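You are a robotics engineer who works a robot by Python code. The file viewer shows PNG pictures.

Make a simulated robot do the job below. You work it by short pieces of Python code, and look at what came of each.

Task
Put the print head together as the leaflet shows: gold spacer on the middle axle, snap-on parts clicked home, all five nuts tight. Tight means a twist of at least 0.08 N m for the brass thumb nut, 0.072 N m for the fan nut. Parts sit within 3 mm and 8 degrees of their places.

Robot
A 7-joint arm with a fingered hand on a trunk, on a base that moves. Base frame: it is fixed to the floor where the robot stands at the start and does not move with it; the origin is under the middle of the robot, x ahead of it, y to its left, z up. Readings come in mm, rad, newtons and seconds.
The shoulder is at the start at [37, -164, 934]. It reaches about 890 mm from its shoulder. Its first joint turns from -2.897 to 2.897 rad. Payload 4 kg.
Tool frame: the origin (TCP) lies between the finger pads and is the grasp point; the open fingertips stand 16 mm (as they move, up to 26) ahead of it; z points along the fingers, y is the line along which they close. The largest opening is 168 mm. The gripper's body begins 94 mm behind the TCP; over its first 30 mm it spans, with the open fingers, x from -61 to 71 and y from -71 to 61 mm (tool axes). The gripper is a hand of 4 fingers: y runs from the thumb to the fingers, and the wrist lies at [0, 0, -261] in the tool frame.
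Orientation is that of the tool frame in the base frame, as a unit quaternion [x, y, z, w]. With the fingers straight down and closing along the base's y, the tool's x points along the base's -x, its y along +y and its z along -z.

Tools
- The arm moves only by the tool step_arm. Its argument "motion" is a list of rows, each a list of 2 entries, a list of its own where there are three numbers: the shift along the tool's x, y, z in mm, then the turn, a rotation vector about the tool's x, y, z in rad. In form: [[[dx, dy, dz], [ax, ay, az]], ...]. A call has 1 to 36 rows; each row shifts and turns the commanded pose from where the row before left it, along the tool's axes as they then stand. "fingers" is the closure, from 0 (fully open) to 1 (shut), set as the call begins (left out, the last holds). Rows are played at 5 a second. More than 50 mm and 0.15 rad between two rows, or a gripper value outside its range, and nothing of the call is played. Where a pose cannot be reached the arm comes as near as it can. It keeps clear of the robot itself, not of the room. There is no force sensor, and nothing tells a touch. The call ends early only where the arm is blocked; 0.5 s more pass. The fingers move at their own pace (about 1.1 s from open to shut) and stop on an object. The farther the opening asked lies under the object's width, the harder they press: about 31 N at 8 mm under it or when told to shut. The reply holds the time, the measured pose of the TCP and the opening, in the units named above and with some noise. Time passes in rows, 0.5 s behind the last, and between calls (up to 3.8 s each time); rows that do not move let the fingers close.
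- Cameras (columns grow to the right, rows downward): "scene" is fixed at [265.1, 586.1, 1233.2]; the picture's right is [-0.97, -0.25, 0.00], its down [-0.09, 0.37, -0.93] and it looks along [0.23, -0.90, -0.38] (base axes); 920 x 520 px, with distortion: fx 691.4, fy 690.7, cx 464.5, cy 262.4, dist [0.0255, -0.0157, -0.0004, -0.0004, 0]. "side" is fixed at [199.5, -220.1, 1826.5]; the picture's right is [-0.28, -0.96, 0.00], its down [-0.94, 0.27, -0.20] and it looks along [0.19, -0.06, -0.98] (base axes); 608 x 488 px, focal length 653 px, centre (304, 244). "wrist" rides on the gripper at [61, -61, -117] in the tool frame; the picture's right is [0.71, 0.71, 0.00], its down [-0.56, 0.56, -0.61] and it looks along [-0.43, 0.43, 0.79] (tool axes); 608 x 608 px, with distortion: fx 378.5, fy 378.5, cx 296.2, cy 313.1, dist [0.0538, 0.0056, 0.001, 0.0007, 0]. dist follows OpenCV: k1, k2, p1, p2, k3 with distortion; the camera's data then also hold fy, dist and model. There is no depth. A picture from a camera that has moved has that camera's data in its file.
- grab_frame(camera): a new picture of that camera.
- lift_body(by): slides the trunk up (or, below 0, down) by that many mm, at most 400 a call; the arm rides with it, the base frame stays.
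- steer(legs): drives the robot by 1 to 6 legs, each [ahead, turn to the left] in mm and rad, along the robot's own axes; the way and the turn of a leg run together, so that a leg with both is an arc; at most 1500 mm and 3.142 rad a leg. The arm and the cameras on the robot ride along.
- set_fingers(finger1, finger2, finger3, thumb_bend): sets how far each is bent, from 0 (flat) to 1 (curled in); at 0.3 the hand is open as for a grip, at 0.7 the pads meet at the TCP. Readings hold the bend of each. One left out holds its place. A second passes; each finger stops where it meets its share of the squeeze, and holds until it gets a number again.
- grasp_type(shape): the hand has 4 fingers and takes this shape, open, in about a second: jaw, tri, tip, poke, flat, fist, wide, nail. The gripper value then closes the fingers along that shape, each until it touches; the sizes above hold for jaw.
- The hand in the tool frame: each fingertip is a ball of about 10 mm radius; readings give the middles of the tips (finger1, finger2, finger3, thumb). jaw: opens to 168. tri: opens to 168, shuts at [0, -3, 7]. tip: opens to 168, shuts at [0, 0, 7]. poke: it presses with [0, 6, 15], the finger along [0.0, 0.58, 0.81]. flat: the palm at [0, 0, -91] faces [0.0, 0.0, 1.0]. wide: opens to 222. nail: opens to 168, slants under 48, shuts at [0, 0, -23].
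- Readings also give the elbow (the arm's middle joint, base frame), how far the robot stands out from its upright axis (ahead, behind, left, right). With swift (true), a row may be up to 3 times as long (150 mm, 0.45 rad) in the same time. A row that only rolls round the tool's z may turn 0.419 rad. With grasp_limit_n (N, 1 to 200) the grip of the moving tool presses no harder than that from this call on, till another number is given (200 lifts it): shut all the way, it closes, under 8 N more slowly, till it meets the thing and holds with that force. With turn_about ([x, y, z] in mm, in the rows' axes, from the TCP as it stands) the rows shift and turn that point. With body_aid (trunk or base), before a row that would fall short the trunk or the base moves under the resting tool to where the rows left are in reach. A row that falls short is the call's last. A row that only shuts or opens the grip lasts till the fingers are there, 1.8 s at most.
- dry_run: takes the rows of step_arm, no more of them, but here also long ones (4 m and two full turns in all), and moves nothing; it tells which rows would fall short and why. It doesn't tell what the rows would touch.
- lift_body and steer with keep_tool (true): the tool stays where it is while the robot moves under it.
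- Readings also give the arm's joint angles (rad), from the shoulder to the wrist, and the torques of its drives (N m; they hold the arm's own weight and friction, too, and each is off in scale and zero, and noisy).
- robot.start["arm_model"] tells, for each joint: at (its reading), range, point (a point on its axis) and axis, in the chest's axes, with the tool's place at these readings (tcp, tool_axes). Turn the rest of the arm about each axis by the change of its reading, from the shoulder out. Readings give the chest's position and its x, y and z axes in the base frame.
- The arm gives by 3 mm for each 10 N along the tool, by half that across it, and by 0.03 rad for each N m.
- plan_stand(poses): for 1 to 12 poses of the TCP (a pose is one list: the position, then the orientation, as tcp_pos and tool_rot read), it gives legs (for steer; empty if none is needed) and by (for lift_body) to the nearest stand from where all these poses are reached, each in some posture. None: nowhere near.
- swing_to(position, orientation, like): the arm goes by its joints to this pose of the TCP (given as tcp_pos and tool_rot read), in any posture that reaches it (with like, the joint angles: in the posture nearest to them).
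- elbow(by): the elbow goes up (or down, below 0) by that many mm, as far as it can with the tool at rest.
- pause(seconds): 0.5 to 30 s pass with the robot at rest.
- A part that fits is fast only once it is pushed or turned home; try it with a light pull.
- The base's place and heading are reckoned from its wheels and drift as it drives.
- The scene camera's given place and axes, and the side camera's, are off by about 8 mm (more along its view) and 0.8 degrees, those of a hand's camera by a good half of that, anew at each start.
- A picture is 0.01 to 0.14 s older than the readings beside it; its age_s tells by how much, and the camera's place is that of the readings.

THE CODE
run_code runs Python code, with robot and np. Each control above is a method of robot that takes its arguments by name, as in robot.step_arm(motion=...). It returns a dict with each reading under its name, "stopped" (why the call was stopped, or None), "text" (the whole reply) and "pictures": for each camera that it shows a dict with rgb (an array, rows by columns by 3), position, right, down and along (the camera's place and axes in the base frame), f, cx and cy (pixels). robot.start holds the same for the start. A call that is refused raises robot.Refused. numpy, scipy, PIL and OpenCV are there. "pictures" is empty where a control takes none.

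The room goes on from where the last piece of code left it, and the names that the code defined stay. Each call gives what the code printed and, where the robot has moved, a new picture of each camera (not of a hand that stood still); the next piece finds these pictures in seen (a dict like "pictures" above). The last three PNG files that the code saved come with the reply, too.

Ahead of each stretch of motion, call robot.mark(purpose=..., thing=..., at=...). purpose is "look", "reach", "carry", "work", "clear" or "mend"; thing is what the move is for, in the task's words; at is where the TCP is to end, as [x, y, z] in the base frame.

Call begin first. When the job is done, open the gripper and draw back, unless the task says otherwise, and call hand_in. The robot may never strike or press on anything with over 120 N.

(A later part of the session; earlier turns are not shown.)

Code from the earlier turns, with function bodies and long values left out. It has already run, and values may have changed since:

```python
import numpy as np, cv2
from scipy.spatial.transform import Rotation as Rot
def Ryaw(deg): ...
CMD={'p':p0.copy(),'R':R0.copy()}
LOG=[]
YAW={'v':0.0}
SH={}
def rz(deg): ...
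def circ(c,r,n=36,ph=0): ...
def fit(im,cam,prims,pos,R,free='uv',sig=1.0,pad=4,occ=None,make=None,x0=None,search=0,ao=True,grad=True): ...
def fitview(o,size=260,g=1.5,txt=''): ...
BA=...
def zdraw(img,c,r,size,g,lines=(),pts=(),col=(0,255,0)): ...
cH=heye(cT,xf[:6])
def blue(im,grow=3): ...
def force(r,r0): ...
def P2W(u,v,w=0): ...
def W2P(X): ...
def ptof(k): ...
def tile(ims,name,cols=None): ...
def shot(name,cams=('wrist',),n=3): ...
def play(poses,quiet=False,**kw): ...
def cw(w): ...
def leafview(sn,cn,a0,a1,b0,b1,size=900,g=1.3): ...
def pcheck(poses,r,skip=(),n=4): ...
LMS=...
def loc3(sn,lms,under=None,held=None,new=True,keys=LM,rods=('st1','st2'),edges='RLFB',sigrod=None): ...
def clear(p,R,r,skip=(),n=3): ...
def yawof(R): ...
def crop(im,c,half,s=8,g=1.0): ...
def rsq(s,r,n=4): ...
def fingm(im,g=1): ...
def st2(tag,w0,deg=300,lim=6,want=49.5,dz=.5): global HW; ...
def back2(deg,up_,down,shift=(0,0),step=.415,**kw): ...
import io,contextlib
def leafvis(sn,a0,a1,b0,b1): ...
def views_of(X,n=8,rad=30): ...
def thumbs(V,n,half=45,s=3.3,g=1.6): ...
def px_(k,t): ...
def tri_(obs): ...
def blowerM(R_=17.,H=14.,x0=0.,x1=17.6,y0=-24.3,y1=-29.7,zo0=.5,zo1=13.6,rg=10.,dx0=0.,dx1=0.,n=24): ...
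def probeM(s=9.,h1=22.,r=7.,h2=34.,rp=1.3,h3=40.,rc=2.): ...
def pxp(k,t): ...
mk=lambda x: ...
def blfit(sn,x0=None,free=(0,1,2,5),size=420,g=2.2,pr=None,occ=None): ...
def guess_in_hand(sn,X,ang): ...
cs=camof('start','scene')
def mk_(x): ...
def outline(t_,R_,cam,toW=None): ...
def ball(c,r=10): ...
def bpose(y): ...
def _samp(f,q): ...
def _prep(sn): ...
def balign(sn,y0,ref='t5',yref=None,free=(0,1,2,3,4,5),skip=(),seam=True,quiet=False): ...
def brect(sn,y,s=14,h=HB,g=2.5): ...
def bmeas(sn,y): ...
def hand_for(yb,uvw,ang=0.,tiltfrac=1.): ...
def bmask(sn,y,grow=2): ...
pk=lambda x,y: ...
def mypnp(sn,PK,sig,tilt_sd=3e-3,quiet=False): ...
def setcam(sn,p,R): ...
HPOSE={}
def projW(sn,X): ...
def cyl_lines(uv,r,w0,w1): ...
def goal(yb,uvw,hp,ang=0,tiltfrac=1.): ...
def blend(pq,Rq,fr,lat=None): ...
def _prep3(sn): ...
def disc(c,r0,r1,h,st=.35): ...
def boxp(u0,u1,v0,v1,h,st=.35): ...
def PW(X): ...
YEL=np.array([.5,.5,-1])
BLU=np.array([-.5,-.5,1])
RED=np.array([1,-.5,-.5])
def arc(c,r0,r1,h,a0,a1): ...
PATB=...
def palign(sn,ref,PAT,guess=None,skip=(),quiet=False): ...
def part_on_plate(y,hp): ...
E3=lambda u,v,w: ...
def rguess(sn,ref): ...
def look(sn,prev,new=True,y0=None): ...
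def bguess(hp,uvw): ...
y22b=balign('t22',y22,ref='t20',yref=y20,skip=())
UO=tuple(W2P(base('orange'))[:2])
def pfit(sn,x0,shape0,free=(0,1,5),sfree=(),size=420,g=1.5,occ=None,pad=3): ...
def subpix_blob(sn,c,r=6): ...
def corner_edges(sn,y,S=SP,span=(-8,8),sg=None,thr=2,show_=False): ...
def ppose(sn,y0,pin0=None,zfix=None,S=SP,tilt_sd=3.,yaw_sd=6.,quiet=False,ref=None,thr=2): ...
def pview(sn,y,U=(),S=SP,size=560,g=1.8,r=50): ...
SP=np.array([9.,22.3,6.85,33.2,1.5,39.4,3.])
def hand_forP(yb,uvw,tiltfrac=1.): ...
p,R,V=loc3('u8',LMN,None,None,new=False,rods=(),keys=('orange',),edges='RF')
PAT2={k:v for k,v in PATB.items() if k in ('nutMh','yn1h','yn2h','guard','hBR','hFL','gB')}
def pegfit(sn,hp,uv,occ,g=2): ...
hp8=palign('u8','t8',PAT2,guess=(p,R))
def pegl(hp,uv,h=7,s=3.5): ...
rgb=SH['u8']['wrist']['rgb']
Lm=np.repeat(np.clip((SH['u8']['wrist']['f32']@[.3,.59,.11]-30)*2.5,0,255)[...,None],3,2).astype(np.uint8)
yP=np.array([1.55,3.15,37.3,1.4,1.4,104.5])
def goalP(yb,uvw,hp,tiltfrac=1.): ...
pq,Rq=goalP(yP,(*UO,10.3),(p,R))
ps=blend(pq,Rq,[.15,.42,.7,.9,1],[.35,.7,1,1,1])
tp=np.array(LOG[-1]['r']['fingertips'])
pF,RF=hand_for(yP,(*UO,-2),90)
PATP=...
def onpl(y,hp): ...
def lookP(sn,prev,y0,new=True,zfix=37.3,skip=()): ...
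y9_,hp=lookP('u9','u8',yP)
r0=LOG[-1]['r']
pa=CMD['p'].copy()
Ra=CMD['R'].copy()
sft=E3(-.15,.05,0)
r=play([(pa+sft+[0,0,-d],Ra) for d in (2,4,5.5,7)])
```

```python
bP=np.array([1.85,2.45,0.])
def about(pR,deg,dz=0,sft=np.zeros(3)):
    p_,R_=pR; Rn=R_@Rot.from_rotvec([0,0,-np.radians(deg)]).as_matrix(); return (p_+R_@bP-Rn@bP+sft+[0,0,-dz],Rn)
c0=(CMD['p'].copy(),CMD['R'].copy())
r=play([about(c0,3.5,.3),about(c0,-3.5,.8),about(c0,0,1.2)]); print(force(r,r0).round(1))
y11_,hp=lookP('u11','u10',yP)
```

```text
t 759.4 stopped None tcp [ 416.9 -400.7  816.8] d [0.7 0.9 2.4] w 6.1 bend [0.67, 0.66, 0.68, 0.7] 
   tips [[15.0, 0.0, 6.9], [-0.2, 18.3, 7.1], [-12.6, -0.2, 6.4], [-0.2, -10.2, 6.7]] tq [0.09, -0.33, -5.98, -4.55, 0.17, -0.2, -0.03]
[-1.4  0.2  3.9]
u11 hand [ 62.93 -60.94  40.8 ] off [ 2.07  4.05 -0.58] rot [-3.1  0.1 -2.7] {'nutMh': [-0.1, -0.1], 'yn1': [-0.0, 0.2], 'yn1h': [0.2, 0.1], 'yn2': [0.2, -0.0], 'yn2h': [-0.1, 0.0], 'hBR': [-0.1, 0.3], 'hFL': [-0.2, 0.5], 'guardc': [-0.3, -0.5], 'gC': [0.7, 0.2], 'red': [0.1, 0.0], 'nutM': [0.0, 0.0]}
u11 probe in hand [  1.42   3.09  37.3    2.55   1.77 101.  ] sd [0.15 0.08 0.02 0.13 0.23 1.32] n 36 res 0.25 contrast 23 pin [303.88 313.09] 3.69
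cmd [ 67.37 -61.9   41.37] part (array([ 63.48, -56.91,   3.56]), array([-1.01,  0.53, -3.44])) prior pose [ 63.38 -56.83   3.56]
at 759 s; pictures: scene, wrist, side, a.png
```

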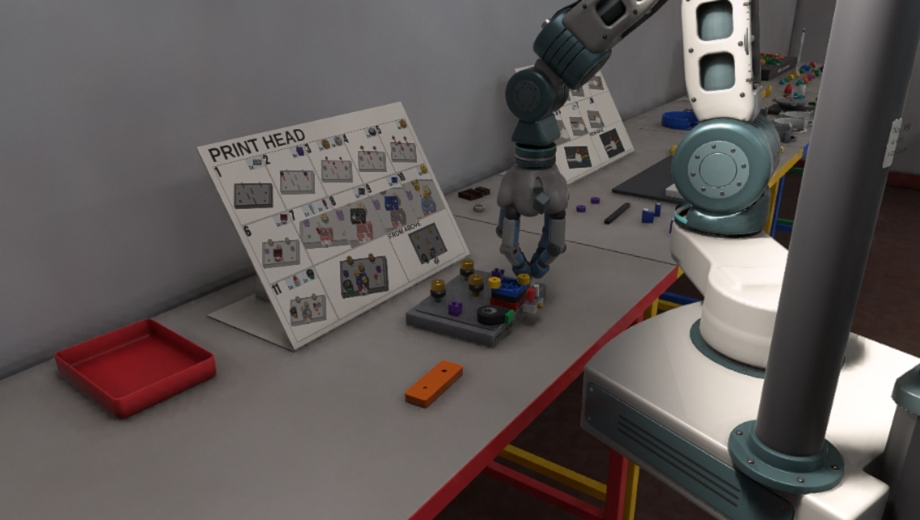

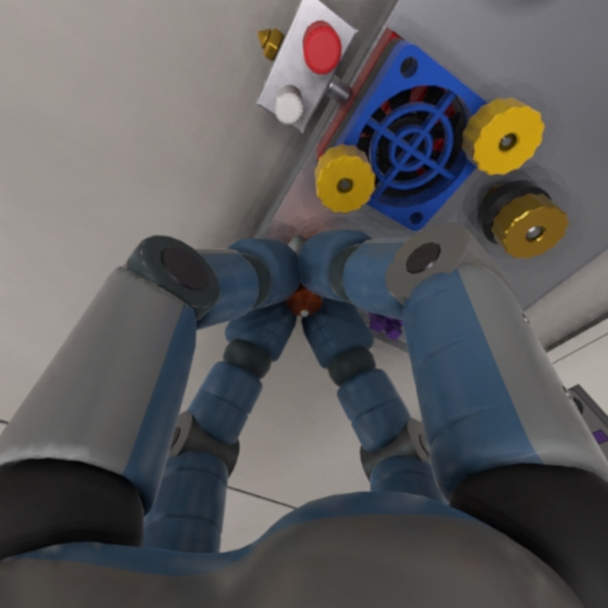

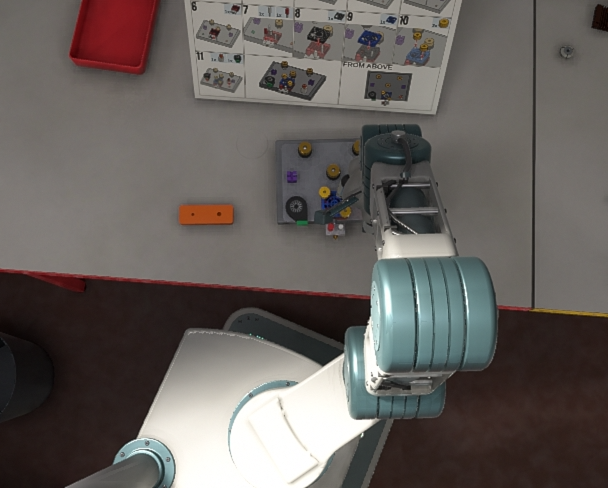

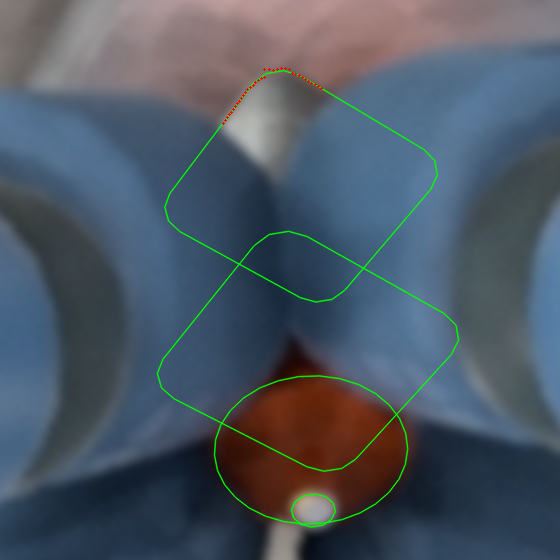

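```python
pa=CMD['p'].copy(); Ra=CMD['R'].copy()
robot.mark(purpose='work',thing='probe',at=[float(v) for v in pa+[0,0,-4]])
r=play([(pa+[0,0,-d],Ra) for d in (1.5,3.2,5)]); print(force(r,r0).round(1))
y12_,hp=lookP('u12','u11',yP)
```

```text
t 760.2 stopped None tcp [ 418.2 -400.7  812.7] d [2.  0.9 3.3] w 6.4 bend [0.67, 0.66, 0.69, 0.71] 
   tips [[15.0, 0.0, 6.9], [-0.7, 17.2, 5.9], [-12.3, 0.2, 7.2], [-0.2, -10.2, 6.7]] tq [-0.04, -0.03, -5.05, -3.39, 0.03, -0.34, 0.02]
[-1.4  0.2  8.1]
u12 hand [ 62.86 -60.62  38.64] off [2.39 4.03 2.27] rot [-1.8  1.   1. ] {'nutMh': [0.0, -0.0], 'yn1': [-0.0, 0.3], 'yn1h': [0.2, 0.2], 'yn2': [0.3, 0.1], 'yn2h': [0.3, 0.0], 'hBR': [-0.2, 0.2], 'hFL': [-0.4, 0.6], 'guardc': [-0.3, -0.6], 'gC': [0.5, 0.1], 'red': [0.1, -0.2], 'nutM': [0.1, 0.1]}
u12 probe in hand [  1.12   3.    37.3    3.47   1.69 102.68] sd [0.19 0.1  0.02 0.17 0.28 1.71] n 34 res 0.40 contrast 21 pin [304.41 314.19] 3.7
cmd [ 67.37 -61.9   36.37] part (array([ 63.76, -56.78,   1.41]), array([-1.94,  0.56, -1.72])) prior pose [ 63.38 -56.53   1.4 ]
at 760 s; pictures: scene, wrist, side, a.png
```

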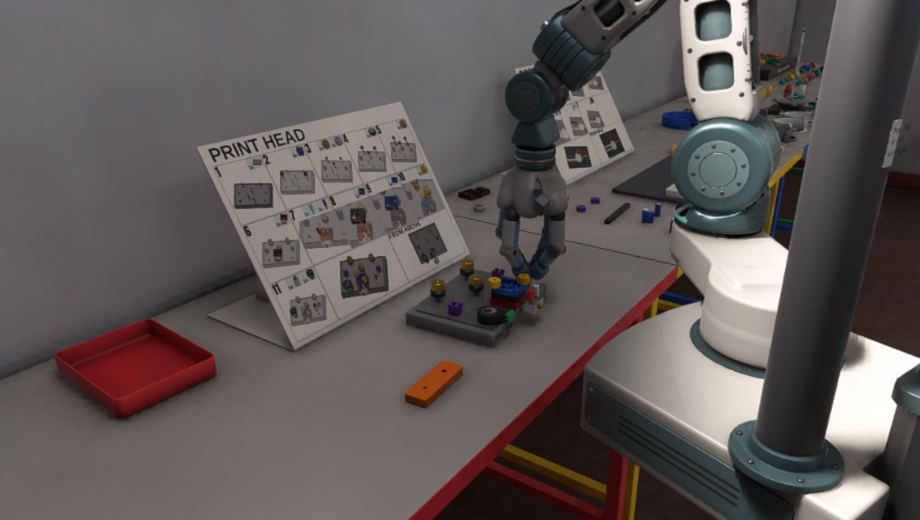

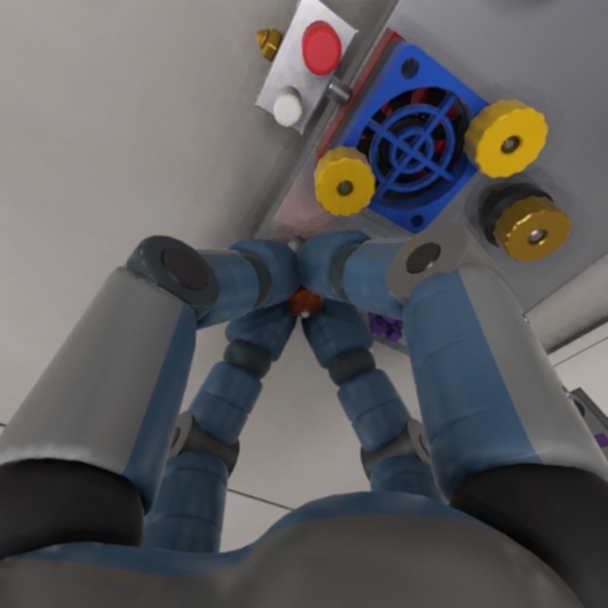

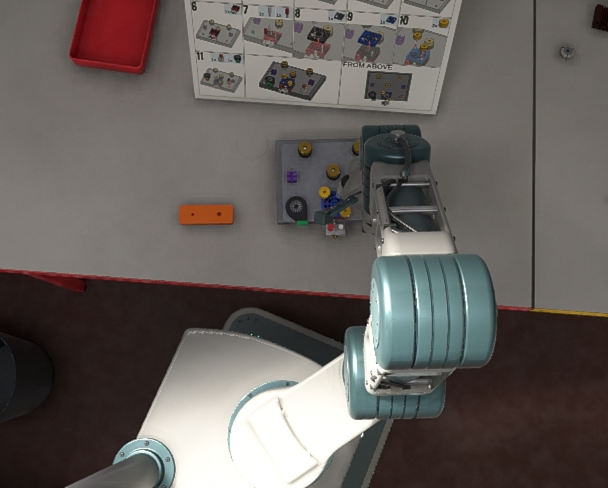

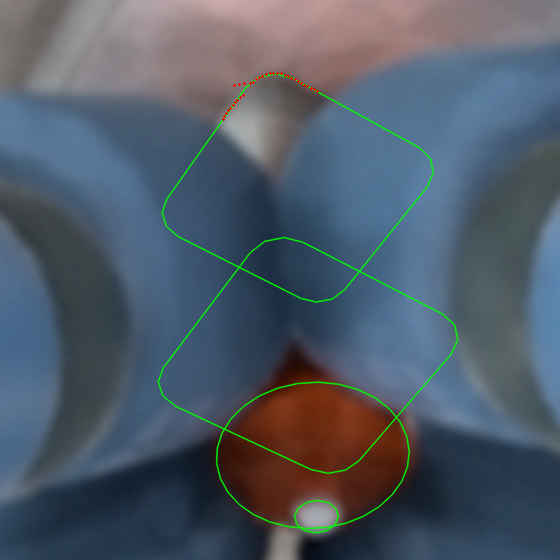

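```python
pa=CMD['p'].copy(); Ra=CMD['R'].copy(); sft=E3(0,-.7,0)
r=play([(pa+sft*min(1,d/4)+[0,0,-d],Ra) for d in (2,4,6,7.5)]); print(force(r,r0).round(1))
y13_,hp=lookP('u13','u12',yP,zfix=35.5)
```

```text
t 761.2 stopped None tcp [ 418.  -401.4  809.5] d [ 2.5 -0.   7.6] w 6.9 bend [0.68, 0.66, 0.69, 0.71] 
   tips [[15.1, 0.1, 5.4], [-0.7, 17.2, 5.9], [-12.3, 0.2, 7.2], [-0.2, -10.2, 6.7]] tq [0.1, -0.03, -1.99, -1.02, -0.2, -0.48, 0.0]
[-1.7  0.5 20.2]
u13 hand [ 62.96 -61.    35.69] off [2.68 3.86 6.82] rot [-4.6 -0.2 -0.6] {'nutMh': [0.0, 0.1], 'yn1': [-0.1, 0.1], 'yn1h': [0.2, 0.1], 'yn2': [0.4, 0.2], 'yn2h': [0.3, 0.3], 'hBR': [-1.1, -1.8], 'hFL': [-0.3, 0.5], 'guardc': [-0.5, -0.6], 'gC': [0.3, -0.1], 'red': [0.1, -0.1], 'nutM': [0.0, 0.3]}
u13 probe in hand [  1.32   2.81  35.5    2.48   0.86 100.61] sd [0.21 0.12 0.02 0.19 0.31 1.89] n 32 res 0.50 contrast 24 pin [304.35 314.84] 3.78
cmd [ 67.37 -62.6   28.87] part (array([ 63.71, -57.27,   0.26]), array([-1.08, -0.74, -3.83])) prior pose [ 63.64 -56.85  -1.54]
at 761 s; pictures: scene, wrist, side, a.png
```

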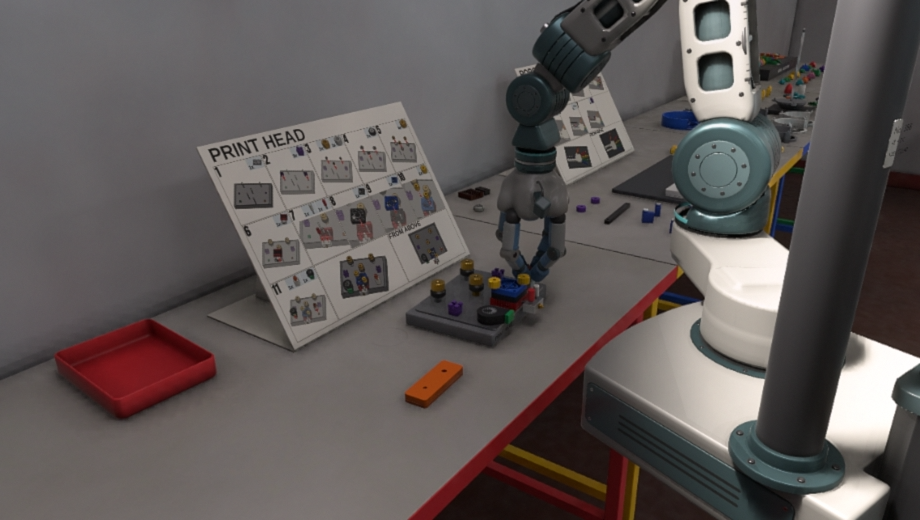

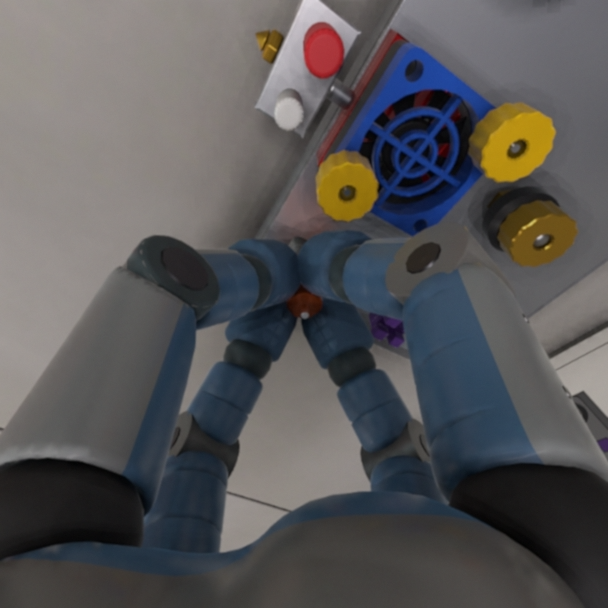

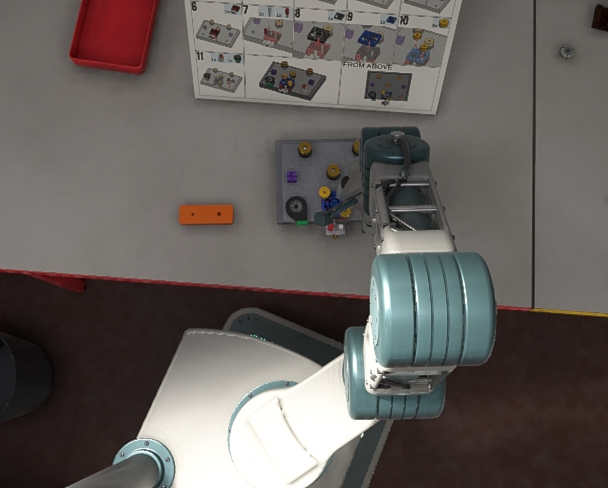

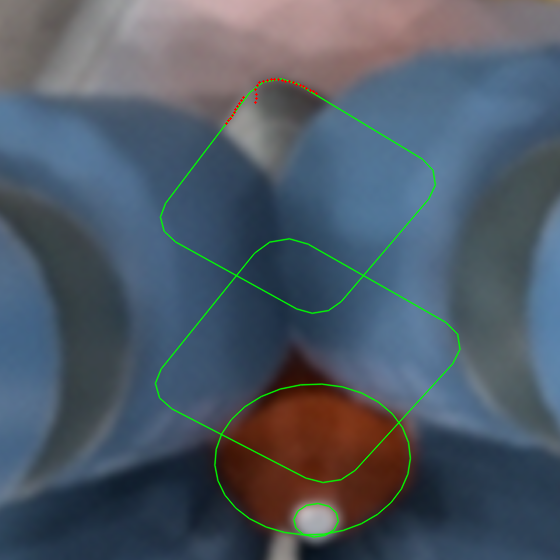

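```python
pa=CMD['p'].copy(); Ra=CMD['R'].copy()
r=play([(pa+[0,0,-2.5],Ra)]); print(force(r,r0).round(1))
y14_,hp=lookP('u14','u13',y13_,zfix=35.3,skip=('hBR',))
r=play([(pa+[0,0,d],Ra) for d in (2,6.5,9.5,11)]); print(force(r,r0).round(1))
y15_,hp=lookP('u15','u14',y13_,zfix=36.8,skip=('hBR',))
def pin_height(sn,uv=UO):
    p_,R_=HPOSE[sn]; pin,_=subpix_blob(sn,cH.proj(((P2W(*uv,39.4)-p_)@R_)[None])[0]); 
    return pin
for k in ('u10','u11','u12','u13','u14','u15'):
    p_,R_=HPOSE[k]; pin,_=subpix_blob(k,(304,314)); d=R_@cH.ray(pin); c_=p_+R_@cH.t; c2=W2P(c_); d2=W2P(c_+d)-c2
    s=((np.array(UO)-c2[:2])@d2[:2])/(d2[:2]@d2[:2]); X=c2+s*d2; print(k,'pin on the peg axis at',X.round(2),'hand w %.2f'%W2P(p_)[2])
```

```text
t 761.8 stopped None tcp [ 417.9 -401.4  809. ] d [ 2.4 -0.   9.6] w 7.6 bend [0.68, 0.66, 0.69, 0.69] 
   tips [[15.1, 0.1, 5.4], [-0.7, 17.2, 5.9], [-12.3, 0.2, 7.2], [0.4, -9.7, 6.4]] tq [0.02, -0.19, -0.56, -0.09, -0.33, -0.62, 0.01]
[-2.4  0.5 26.1]
u14 hand [ 62.99 -61.    34.92] off [2.67 3.82 8.55] rot [ 2.  -2.1 -0.2] {'nutMh': [0.1, 0.1], 'yn1': [0.0, 0.1], 'yn1h': [0.2, 0.1], 'yn2': [0.2, 0.2], 'yn2h': [0.3, 0.2], 'hFL': [-0.3, 0.6], 'guardc': [-0.5, -0.7], 'gC': [0.4, -0.2], 'red': [0.2, -0.0], 'nutM': [-0.1, 0.2]}
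u14 probe in hand [  1.29   2.84  35.3    2.89   1.31 100.47] sd [0.23 0.12 0.02 0.19 0.34 2.05] n 31 res 0.62 contrast 21 pin [304.3  316.09] 3.67
cmd [ 67.37 -62.6   26.37] part (array([ 63.7 , -57.2 ,  -0.31]), array([-1.3 , -0.08, -3.98])) prior pose [ 63.59 -56.8   -2.31]
t 762.9 stopped None tcp [ 417.5 -400.9  811.2] d [ 2.   0.5 -1.7] w 6.5 bend [0.67, 0.66, 0.69, 0.71] 
   tips [[14.6, 0.0, 6.7], [-0.7, 17.2, 5.9], [-12.3, 0.2, 7.2], [0.4, -11.6, 7.5]] tq [0.71, 0.12, -8.65, -5.65, 0.18, 0.07, -0.04]
[ 1.   0.3 -7.3]
u15 hand [ 62.99 -61.2   37.29] off [ 2.47  3.88 -2.58] rot [3.5 7.3 1.7] {'nutMh': [-0.1, 0.2], 'yn1': [-0.0, 0.2], 'yn1h': [0.3, 0.0], 'yn2': [0.3, 0.3], 'yn2h': [0.2, 0.0], 'hFL': [-0.3, 0.6], 'guardc': [-0.4, -0.5], 'gC': [0.3, -0.3], 'red': [0.1, -0.1], 'nutM': [0.1, 0.1]}
u15 probe in hand [  1.66   3.1   36.8    1.66   1.15 100.37] sd [0.14 0.08 0.02 0.13 0.22 1.28] n 34 res 0.35 contrast 26 pin [304.06 312.11] 3.79
cmd [ 67.37 -62.6   39.87] part (array([ 63.38, -57.32,   0.53]), array([-0.59, -0.42, -3.96])) prior pose [ 63.52 -57.3    0.03]
u10 pin on the peg axis at [ 63.24 -57.24  45.7 ] hand w 42.32
u11 pin on the peg axis at [ 62.99 -56.86  44.4 ] hand w 40.80
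u12 pin on the peg axis at [ 62.69 -56.39  42.92] hand w 38.64
u13 pin on the peg axis at [ 62.9  -56.72  40.18] hand w 35.69
u14 pin on the peg axis at [ 62.95 -56.79  39.99] hand w 34.92
u15 pin on the peg axis at [ 63.11 -57.05  40.5 ] hand w 37.29
at 763 s; pictures: scene, wrist, side, a.png
```

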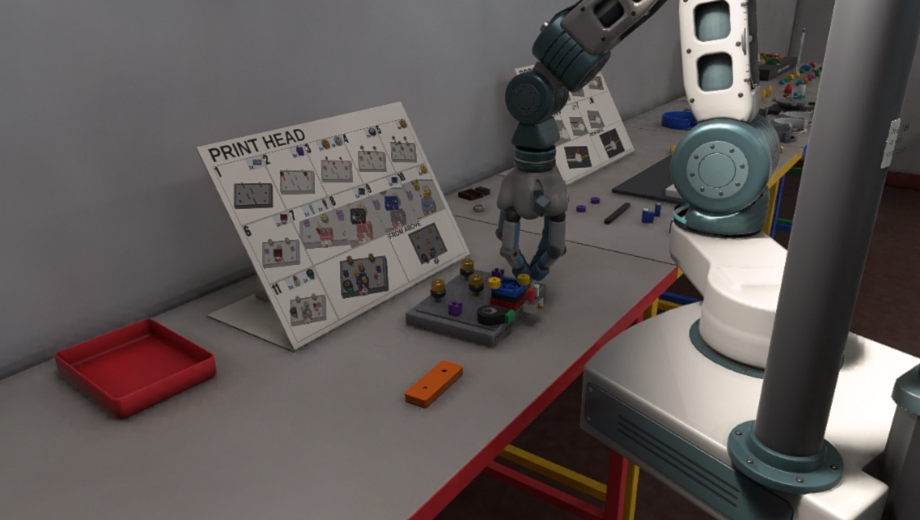

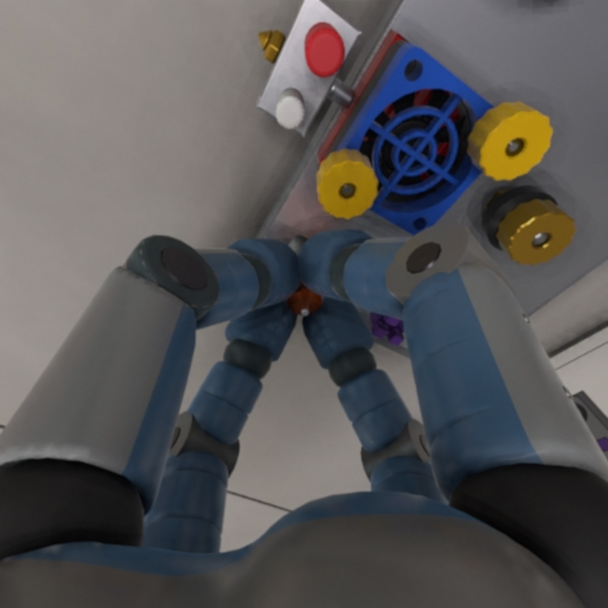

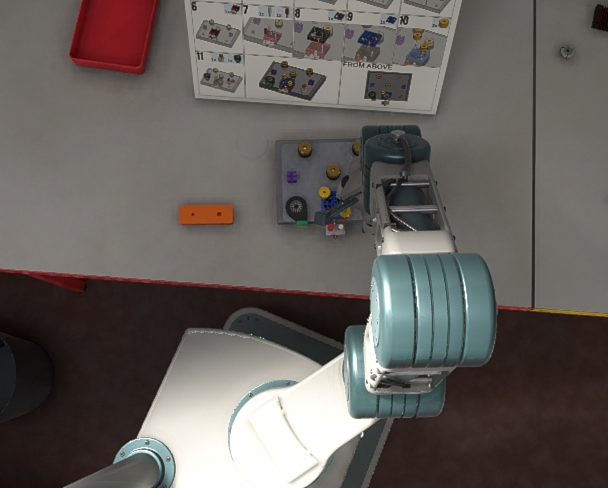

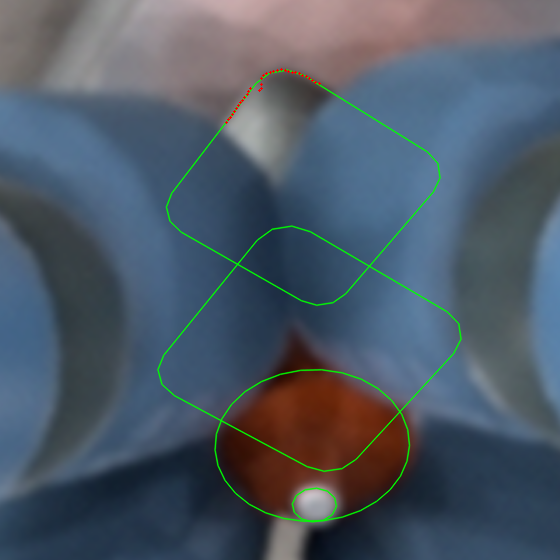

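```python
pa=CMD['p'].copy(); Ra=CMD['R'].copy()
robot.mark(purpose='clear',thing='probe',at=[float(v) for v in pa+[0,0,34]])
sft=Ra@np.array([.8,1.2,0])
r=play([(pa+[0,0,-.8],Ra),(pa+[0,0,-.8],Ra),(pa+sft*.5+[0,0,3],Ra),(pa+sft+[0,0,11],Ra),(pa+sft+[0,0,20],Ra)],fingers=cw(25),grasp_limit_n=30)
pq=pa+sft+[0,0,32]
r=play(blend(pq,Ryaw(YAW['v']),[.5,1]),fingers=cw(70))
shot('u16',cams=('wrist',),n=6)
hp=palign('u16','u8',PATP,guess=rguess('u16','u8'))
Rp=hp[1].T@rz(BA['pl'][2]); g0=np.r_[(P2W(*UO,0)-hp[0])@hp[1],0,0,BA['pl'][2]-yawof(hp[1])]; print(g0)
y16_,_,v1=pfit('u16',g0,SP,free=(0,1,2,5)); print(onpl(y16_,hp))
def mkz(x): return probeM(*SP),(P2W(UO[0],UO[1],x[0])-hp[0])@hp[1],hp[1].T@rz(BA['pl'][2]+x[1])
o=fit(SH['u16']['wrist'],cH,*mkz([0,0]),make=mkz,x0=([0,0],[.15,.6]),ao=False,occ=blue(SH['u16']['wrist'],2),pad=3); print('on the peg axis: base height, turn',o['x'],o['rms'])
tile([v1,fitview(o,420,1.5,'axis')],'a.png',2)
```

```text
t 764.9 stopped None tcp [ 419.  -399.5  833.5] d [2.1 1.8 0.6] w 24.2 bend [0.64, 0.64, 0.64, 0.64] 
   tips [[22.5, 0.1, 6.8], [-0.4, 23.4, 7.0], [-21.6, -0.4, 8.1], [-0.4, -22.0, 6.6]] tq [0.05, 0.37, -6.1, -5.07, 0.15, -0.02, -0.03]
t 765.7 stopped None tcp [ 418.7 -400.7  844.2] d [ 1.8  0.6 -0.7] w 68.0 bend [0.53, 0.53, 0.53, 0.54] 
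   tips [[44.5, -0.7, 7.2], [0.3, 44.1, 6.9], [-44.7, 0.3, 6.8], [0.2, -45.0, 7.3]] tq [0.64, 0.23, -6.42, -5.28, -0.05, -0.11, 0.01]
u16 hand [ 63.02 -58.77  70.06] off [ 3.38  3.1  -1.82] rot [ 8.3 30.3  0.2] {'nutMh': [-2.1, 5.7], 'yn1': [-0.4, -0.1], 'yn1h': [-0.2, 0.2], 'yn2': [0.2, 0.4], 'yn2h': [0.3, 0.4], 'hBR': [-11.6, 14.6], 'hFL': [-0.0, -0.2], 'guardc': [-0.3, -0.4], 'gC': [-0.7, -0.7], 'red': [0.3, -0.1], 'nutM': [4.4, 3.4]}
[  0.74   3.63  69.98   0.     0.   104.48]
u16 in hand [  1.23   2.08  68.77   0.     0.   105.59] shape [ 9.   22.3   6.85 33.2   1.5  39.4   3.  ] sd [0.07 0.08 0.19 0.42] rms 4.5
(array([ 62.23, -58.36,   1.26]), array([-1.59,  0.12,  1.11]))
on the peg axis: base height, turn [-0.88  0.12] 5.0155819472646375
at 766 s; pictures: scene, wrist, side, a.png
```

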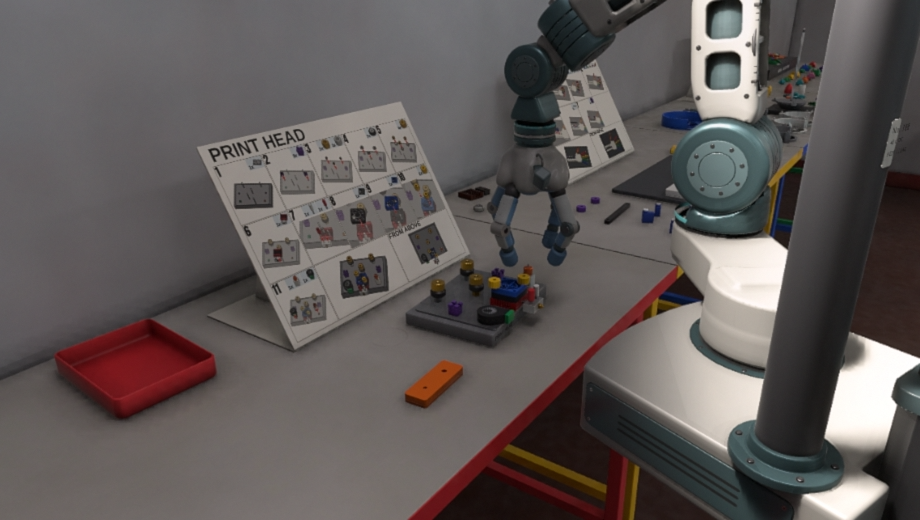

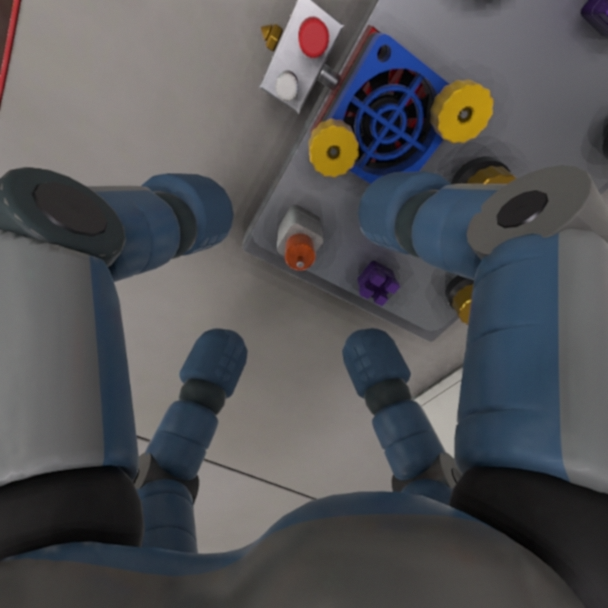

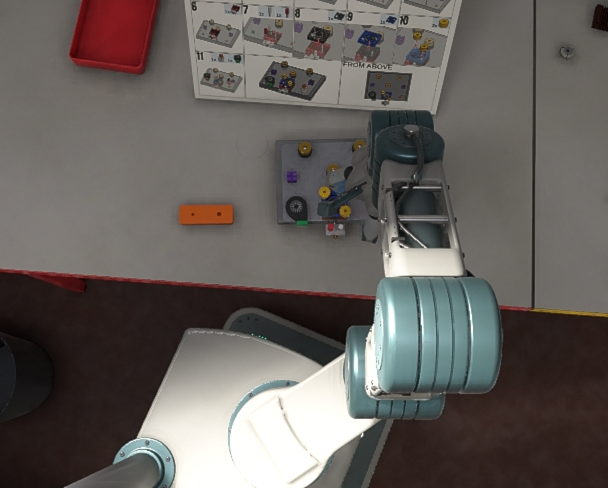

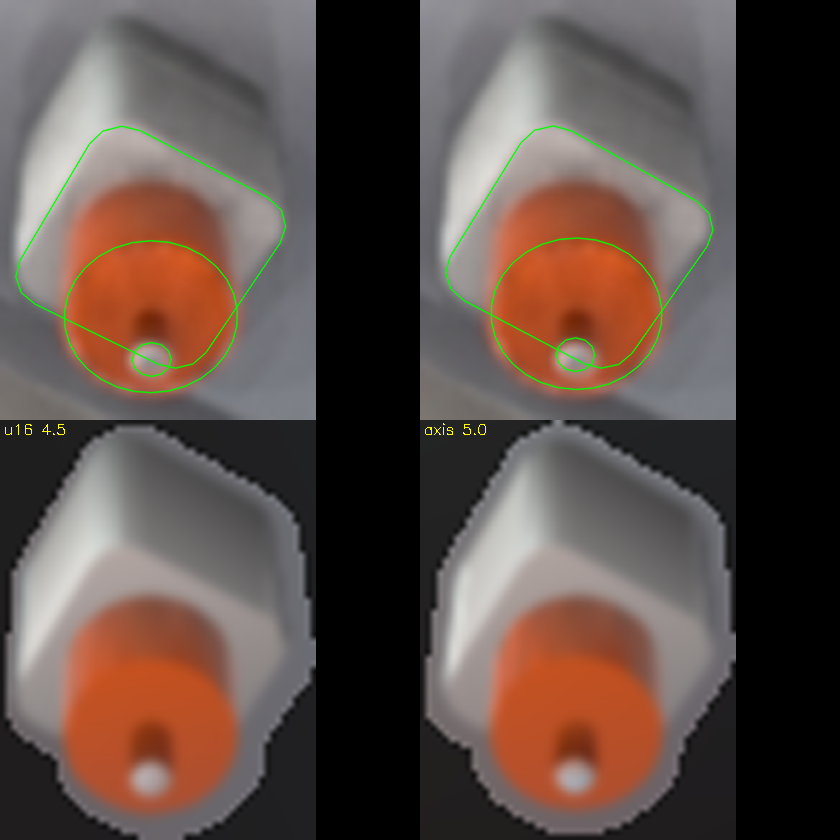

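```python
hp=palign('u16','u8',PATP,guess=rguess('u16','u8'),skip=('nutMh','nutM','hBR','gC'))
o=fit(SH['u16']['wrist'],cH,*mkz([0,0]),make=mkz,x0=([0,0],[.15,.6]),ao=False,occ=blue(SH['u16']['wrist'],2),pad=3); print('on the peg axis: base height, turn',o['x'],o['rms'])
g0=np.r_[(P2W(*UO,0)-hp[0])@hp[1],0,0,BA['pl'][2]-yawof(hp[1])]
y16_,_,v1=pfit('u16',g0,SP,free=(0,1,2,5)); print(onpl(y16_,hp))
def pin_on_axis(k,c0):
    p_,R_=HPOSE[k]; pin,_=subpix_blob(k,c0); d=R_@cH.ray(pin); c_=p_+R_@cH.t; c2=W2P(c_); d2=W2P(c_+d)-c2
    s=((np.array(UO)-c2[:2])@d2[:2])/(d2[:2]@d2[:2]); return pin.round(2),(c2+s*d2).round(2)
print(pin_on_axis('u16',(300,264)))
p_,R_,V=loc3('u16',('clR',),None,None,new=False,rods=(),keys=(),edges='RFB'); print(W2P(p_).round(2))
# the scene camera sees the orange top from the side
sh=shot('u16f',cams=('wrist','scene','side'),n=10)
L=[]
for P,h in ((rsq(9,3),22.3),(circ((0,0),6.85,30),33.2),(circ((0,0),1.5,12),39.4)): L.append(cs.proj(np.array([P2W(UO[0]+a,UO[1]+b,h) for a,b in np.vstack([P,P[:1]])])))
L+=[cs.proj(l) for l in cyl_lines((16,-71),8.9,30.3,40.7)]
q=cs.proj(P2W(45,-62,30)[None])[0]
tile([zdraw(sh['scene']['rgb'],np.round(q).astype(int),22,700,1.8,L),zdraw(sh['scene']['rgb'],np.round(q).astype(int),22,700,1.8)],'a.png',2)
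```

```text
u16 hand [ 62.86 -59.69  70.38] off [ 2.53  3.5  -1.49] rot [-4.2  2.9  2.1] {'yn1': [0.1, -0.0], 'yn1h': [-0.0, 0.0], 'yn2': [-0.0, 0.0], 'yn2h': [-0.1, 0.0], 'hFL': [-0.1, 0.1], 'guardc': [-0.0, -0.0], 'red': [0.1, 0.0]}
on the peg axis: base height, turn [0.02 1.31] 4.599372479986122
u16 in hand [  1.32   2.02  68.62   0.     0.   105.97] shape [ 9.   22.3   6.85 33.2   1.5  39.4   3.  ] sd [0.07 0.07 0.19 0.5 ] rms 4.4
(array([ 62.3 , -57.27,   1.77]), array([ 0.11, -0.19,  1.6 ]))
(array([299.54, 264.19]), array([ 63.07, -56.99,  39.78]))
u16 hand [ 419.43 -397.77  843.12] off [ 2.48  3.49 -1.75] tilt [ 4. -6.] {'purpR': [-0.4, -0.1]}
[ 62.88 -59.74  70.12]
at 766 s; pictures: a.png
```

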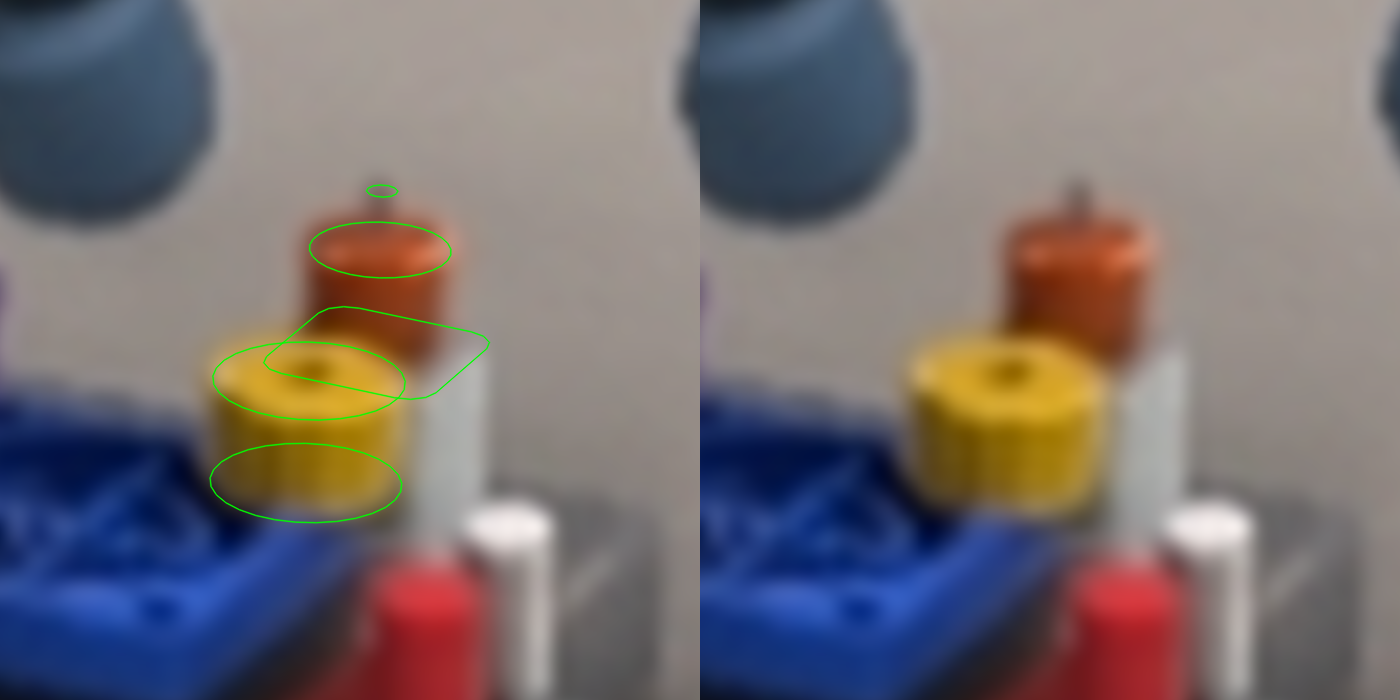

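```python
prC=LMS['clL'][0]; print([(q['tag'],round(q['z0'],2),round(q['z1'],2),np.round(q['poly'].min(0),1).tolist(),np.round(q['poly'].max(0),1).tolist()) for q in prC]); print(LMS['clR'][1:])
print([k for k in SH if k[0] in 'ab'])
for k in [k for k in SH if k[0] in 'ab']:
    l=SH[k].get('log'); 
    if l: print(k,l['r'].get('time_s'),W2P(l['cmd'][0]).round(1),np.round(np.array(l['r']['tcp_pos'])-l['cmd'][0],1),l['r']['grip_width'],l['r']['joint torques'][2])
```

```text
[('b', 0, 10.2, [-7.6, -7.6], [7.6, 7.6]), ('p-1-1', 10.2, 16.3, [-7.6, -7.6], [-2.2, -2.2]), ('p-11', 10.2, 16.3, [-7.6, 2.2], [-2.2, 7.6]), ('p1-1', 10.2, 16.3, [2.2, -7.6], [7.6, -2.2]), ('p11', 10.2, 16.3, [2.2, 2.2], [7.6, 7.6])]
((67.8, -3.28, 0), 'purpR', 6.66, 0)
['a1', 'a2', 'a3', 'a4', 'a5', 'a6', 'a7', 'a8', 'a9', 'a10', 'a11', 'a12', 'a13', 'a14', 'a15', 'a16', 'a17', 'a18', 'a19', 'a20', 'a21', 'a22', 'a23', 'a24', 'a25', 'a26', 'a27', 'b1', 'b2', 'b3', 'b4', 'b5', 'b6', 'b7', 'b8', 'b9', 'b10']
a1 2.5 [170.9 -56.3 127. ] [-1.3  0.9 -2.4] 168.1 -15.37
a2 3.7 [182.5   1.2  49. ] [-2.6  1.5 -1.9] 94.2 -17.46
a3 3.7 [182.5   1.2  49. ] [-2.6  1.5 -1.9] 94.2 -17.46
a4 7.9 [179.4   5.2  -3.7] [-1.4  0.2 -0.4] 30.3 -17.94
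a5 9.4 [179.4   5.2  -3.7] [-1.4  0.1 -0.5] 14.4 -17.67
a6 11.5 [65.9 -2.2 52.7] [-0.5  1.9 -1.9] 14.5 -15.47
a7 12.6 [67.1 -2.6 31.3] [-0.4  1.2 -0.3] 14.5 -15.97
a8 14.3 [67.8 -3.2 22.4] [0.8 1.9 3.6] 14.6 -11.49
a9 15.4 [67.8 -3.2 18.4] [-0.1  0.1  6. ] 14.6 -9.34
a10 17.7 [67.8 -3.2 17.4] [-0.2  0.3  5.2] 14.0 -9.21
a11 19.0 [67.8 -3.2 30.4] [0.4 0.7 0.8] 14.6 -15.49
a12 20.0 [67.8 -3.2 30.4] [0.3 0.7 0.5] 15.8 -15.48
a13 21.2 [64.7 -3.5 29.5] [-0.4  0.8 -1.4] 22.1 -15.35
a14 22.6 [63.8 -3.3 23.7] [0.3 1.  0.8] 22.1 -14.26
a15 25.3 [67.5 -3.2 43.5] [-0.6  1.4 -0.2] 22.3 -15.39
a16 32.1 [67.5 -3.2 43.5] [-0.7  1.5 -0.5] 22.3 -15.67
a17 37.5 [63.8 -3.3 29.7] [-0.5 -0.1  0.5] 22.3 -15.75
a18 41.6 [63.6 -3.7 23.4] [-0.3  1.   0.1] 22.3 -15.8
a19 45.0 [63.6 -3.7 23.4] [-0.4  0.9  0.4] 48.0 -15.15
a20 46.3 [67.1 -3.  24. ] [-0.5  2.1 -0.7] 30.3 -15.81
a21 48.8 [68.4 -3.2 15.7] [0.2 1.4 6.3] 12.0 -9.65
a22 49.9 [68.4 -3.2 26.7] [-0.6 -0.9  0.8] 12.0 -15.72
a23 51.6 [68.4 -3.2  9.2] [-0.9  0.6 10.5] 12.9 -5.11
a24 52.6 [68.4 -3.2 21.2] [-0.9  1.8  1.2] 12.7 -14.9
a25 53.0 [68.4 -3.2 22.4] [-0.9  1.7  0.1] 12.7 -15.79
a26 53.3 [68.4 -3.2 23.6] [-0.9  1.7 -1. ] 12.7 -17.05
a27 53.6 [68.4 -3.2 24.8] [-0.9  1.7 -2.1] 12.7 -18.17
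b1 56.9 [298.1 122.5  87. ] [-46.1 106.   -4. ] 67.0 -18.67
b2 74.5 [298.1 122.5  87. ] [-46.4 105.2  -4.4] 67.0 -14.47
b3 76.4 [282.2 135.9  62. ] [-2.4 -1.6 -0.8] 64.5 -17.48
b4 78.0 [263.3 161.4  -3.2] [-1.6 -2.8 -0.7] 27.6 -18.24
b5 79.3 [263.3 161.4  -3.2] [-1.4 -2.8 -1.1] 16.7 -18.08
b6 82.7 [-68.7  -0.7  49.2] [-0.1 -1.5 -3.2] 16.3 -12.56
b7 83.8 [-69.   -1.5  28.8] [ 0.4 -2.8 -0.4] 16.3 -13.12
b8 85.1 [-68.9  -2.2  21.1] [ 0.4 -1.7 -1.5] 16.3 -12.07
b9 86.5 [-68.9  -2.2   9.1] [-0.6 -2.1  9.9] 16.9 -3.47
b10 87.7 [-68.9  -2.2  23.6] [-0.8 -1.3 -4.1] 16.7 -16.58
at 766 s; pictures: none, as the robot has not moved
```

```python
hp23=palign('t23','t8',PATB,guess=rguess('t23','t22'),skip=('nutLh',),quiet=True)
with contextlib.redirect_stdout(io.StringIO()):
    for k in ('t0','s21','s19'): p_,R_,V=loc3(k,('nutL','nutR','nutM'),None,None,new=False,rods=(),edges='RLB'); HPOSE[k]=(p_,R_)
ims=[]
for k,uv in (('t23',(-68,-3.1)),('t0',(-68,-3.1)),('s21',(-68,-3.1)),('s19',(67.8,-3.28)),('t0',(67.8,-3.28)),('u16',(67.8,-3.28))):
    hp=HPOSE[k]
    def mkc(x): return prC,(P2W(uv[0],uv[1],x[0])-hp[0])@hp[1],hp[1].T@rz(BA['pl'][2]+x[1])
    o=fit(SH[k]['wrist'],cH,*mkc([0,0]),make=mkc,x0=([0,0],[.15,.6]),ao=False,occ=fingm(SH[k]['wrist'],2),pad=3); print(k,uv,'base height, turn',o['x'].round(2),'rms %.1f'%o['rms']); ims.append(fitview(o,260,2,k))
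tile(ims,'a.png',6)
y23=balign('t23',bguess(hp23,(-62.5,-54.9,-.4)),ref='t22',yref=y22b,quiet=True); print('blower',part_on_plate(y23,hp23))
```

```text
t23 (-68, -3.1) base height, turn [ 0.11 -0.14] rms 6.3
t0 (-68, -3.1) base height, turn [1.79 1.97] rms 17.6
s21 (-68, -3.1) base height, turn [2.33 0.02] rms 16.3
s19 (67.8, -3.28) base height, turn [-0.08 -0.07] rms 7.1
t0 (67.8, -3.28) base height, turn [0.06 0.26] rms 5.4
u16 (67.8, -3.28) base height, turn [-0.07  0.38] rms 4.5
blower (array([-63.04, -54.75,  -1.43]), array([-0.11,  1.45, -0.25]))
at 766 s; pictures: a.png
```

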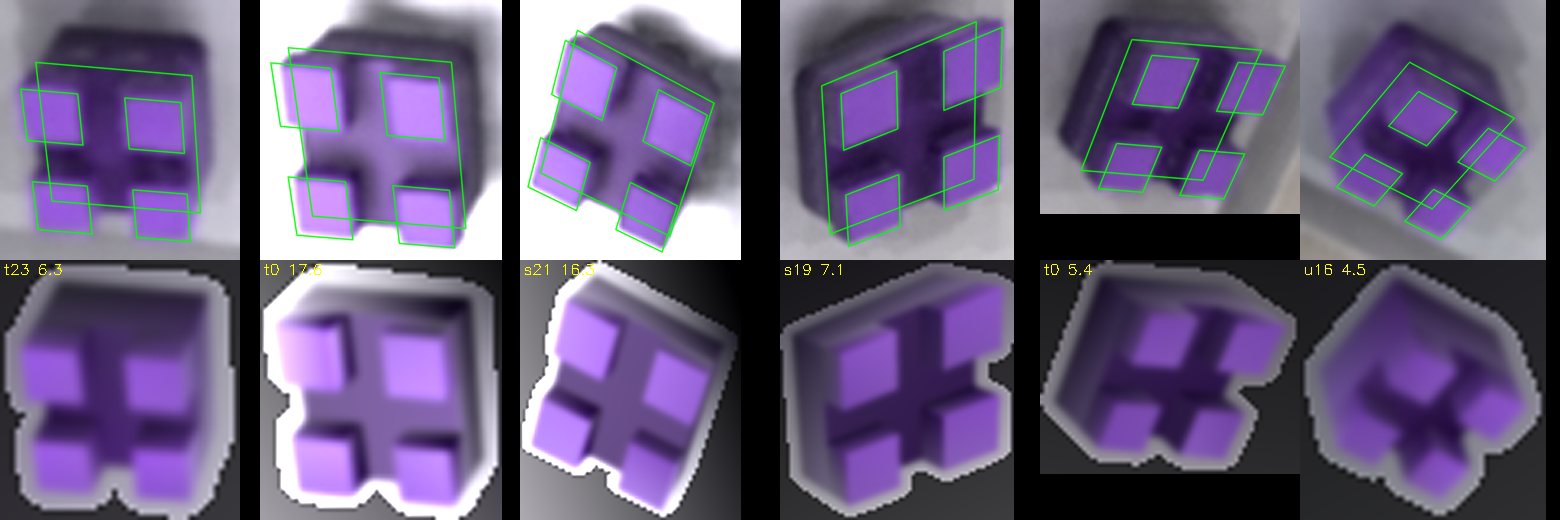

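```python
ims=[]
for h in (0,1.4):
    for k in ('t23','t0','s21'):
        hp=HPOSE[k]; L=[cH.proj((np.array([P2W(-68+a,-3.1+b,16.3+h) for a,b in np.vstack([q['poly'],q['poly'][:1]])])-hp[0])@hp[1]) for q in prC[1:]]
        c_=np.round(np.mean(np.vstack(L),0)).astype(int); T=zdraw(SH[k]['wrist']['rgb'],c_,36,480,1.5,L); cv2.putText(T,'%s h=%.1f'%(k,h),(4,18),0,.6,(255,255,0),2); ims.append(T)
tile(ims,'a.png',3)
```

```text
at 766 s; pictures: a.png
```

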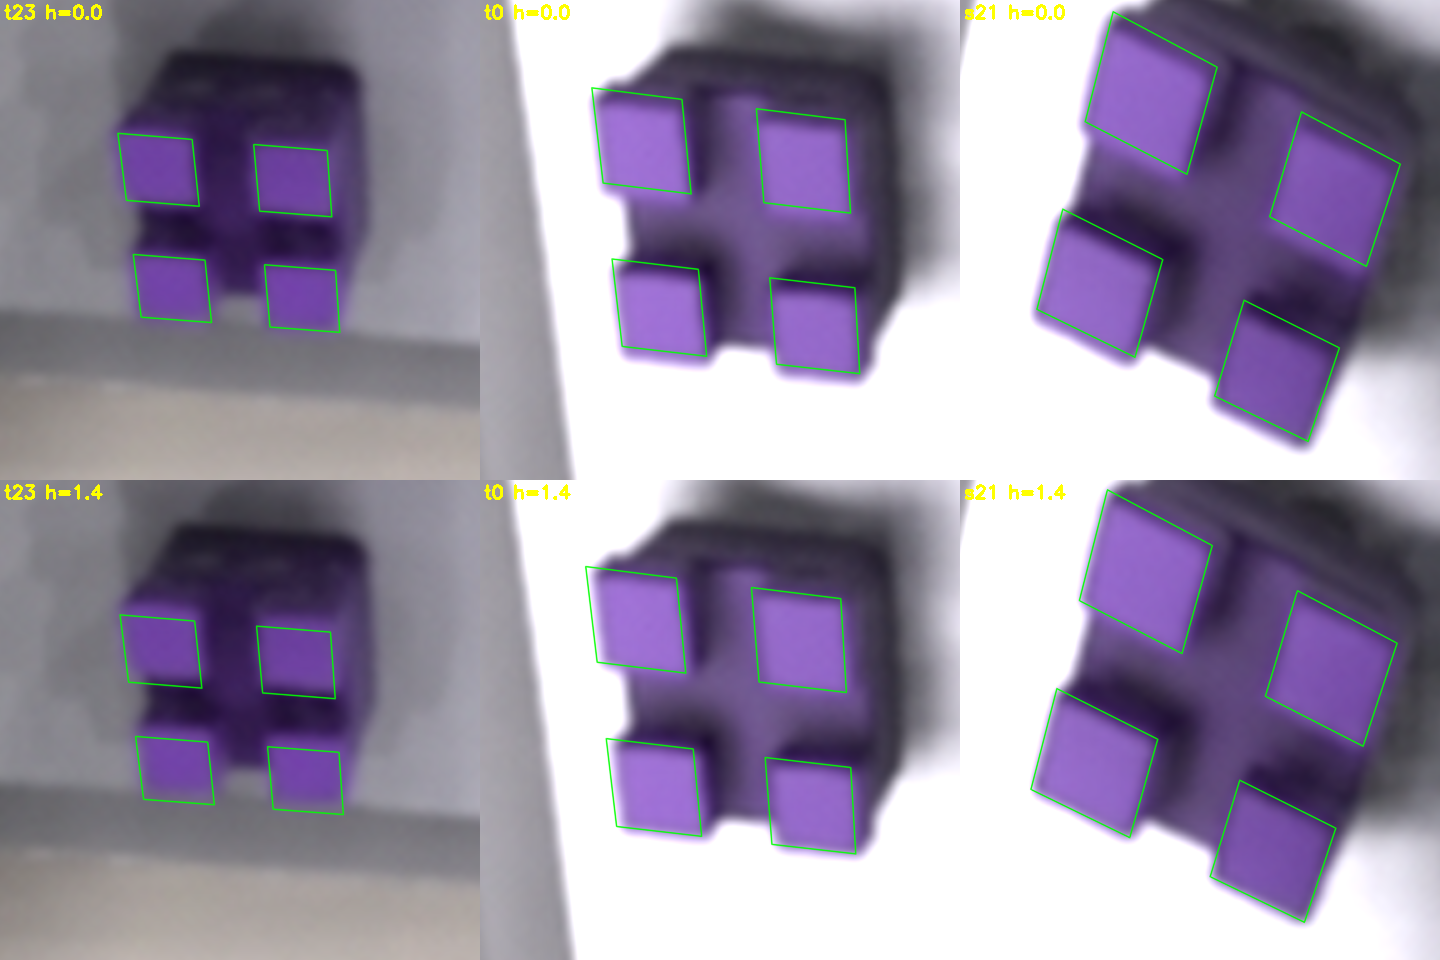

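```python
LV=leafview('d2','wrist',.27,.55,0.02,.26,1400); tile([LV],'a.png',1); print(LV.shape)
```

```text
(864, 1400, 3)
at 766 s; pictures: a.png
```

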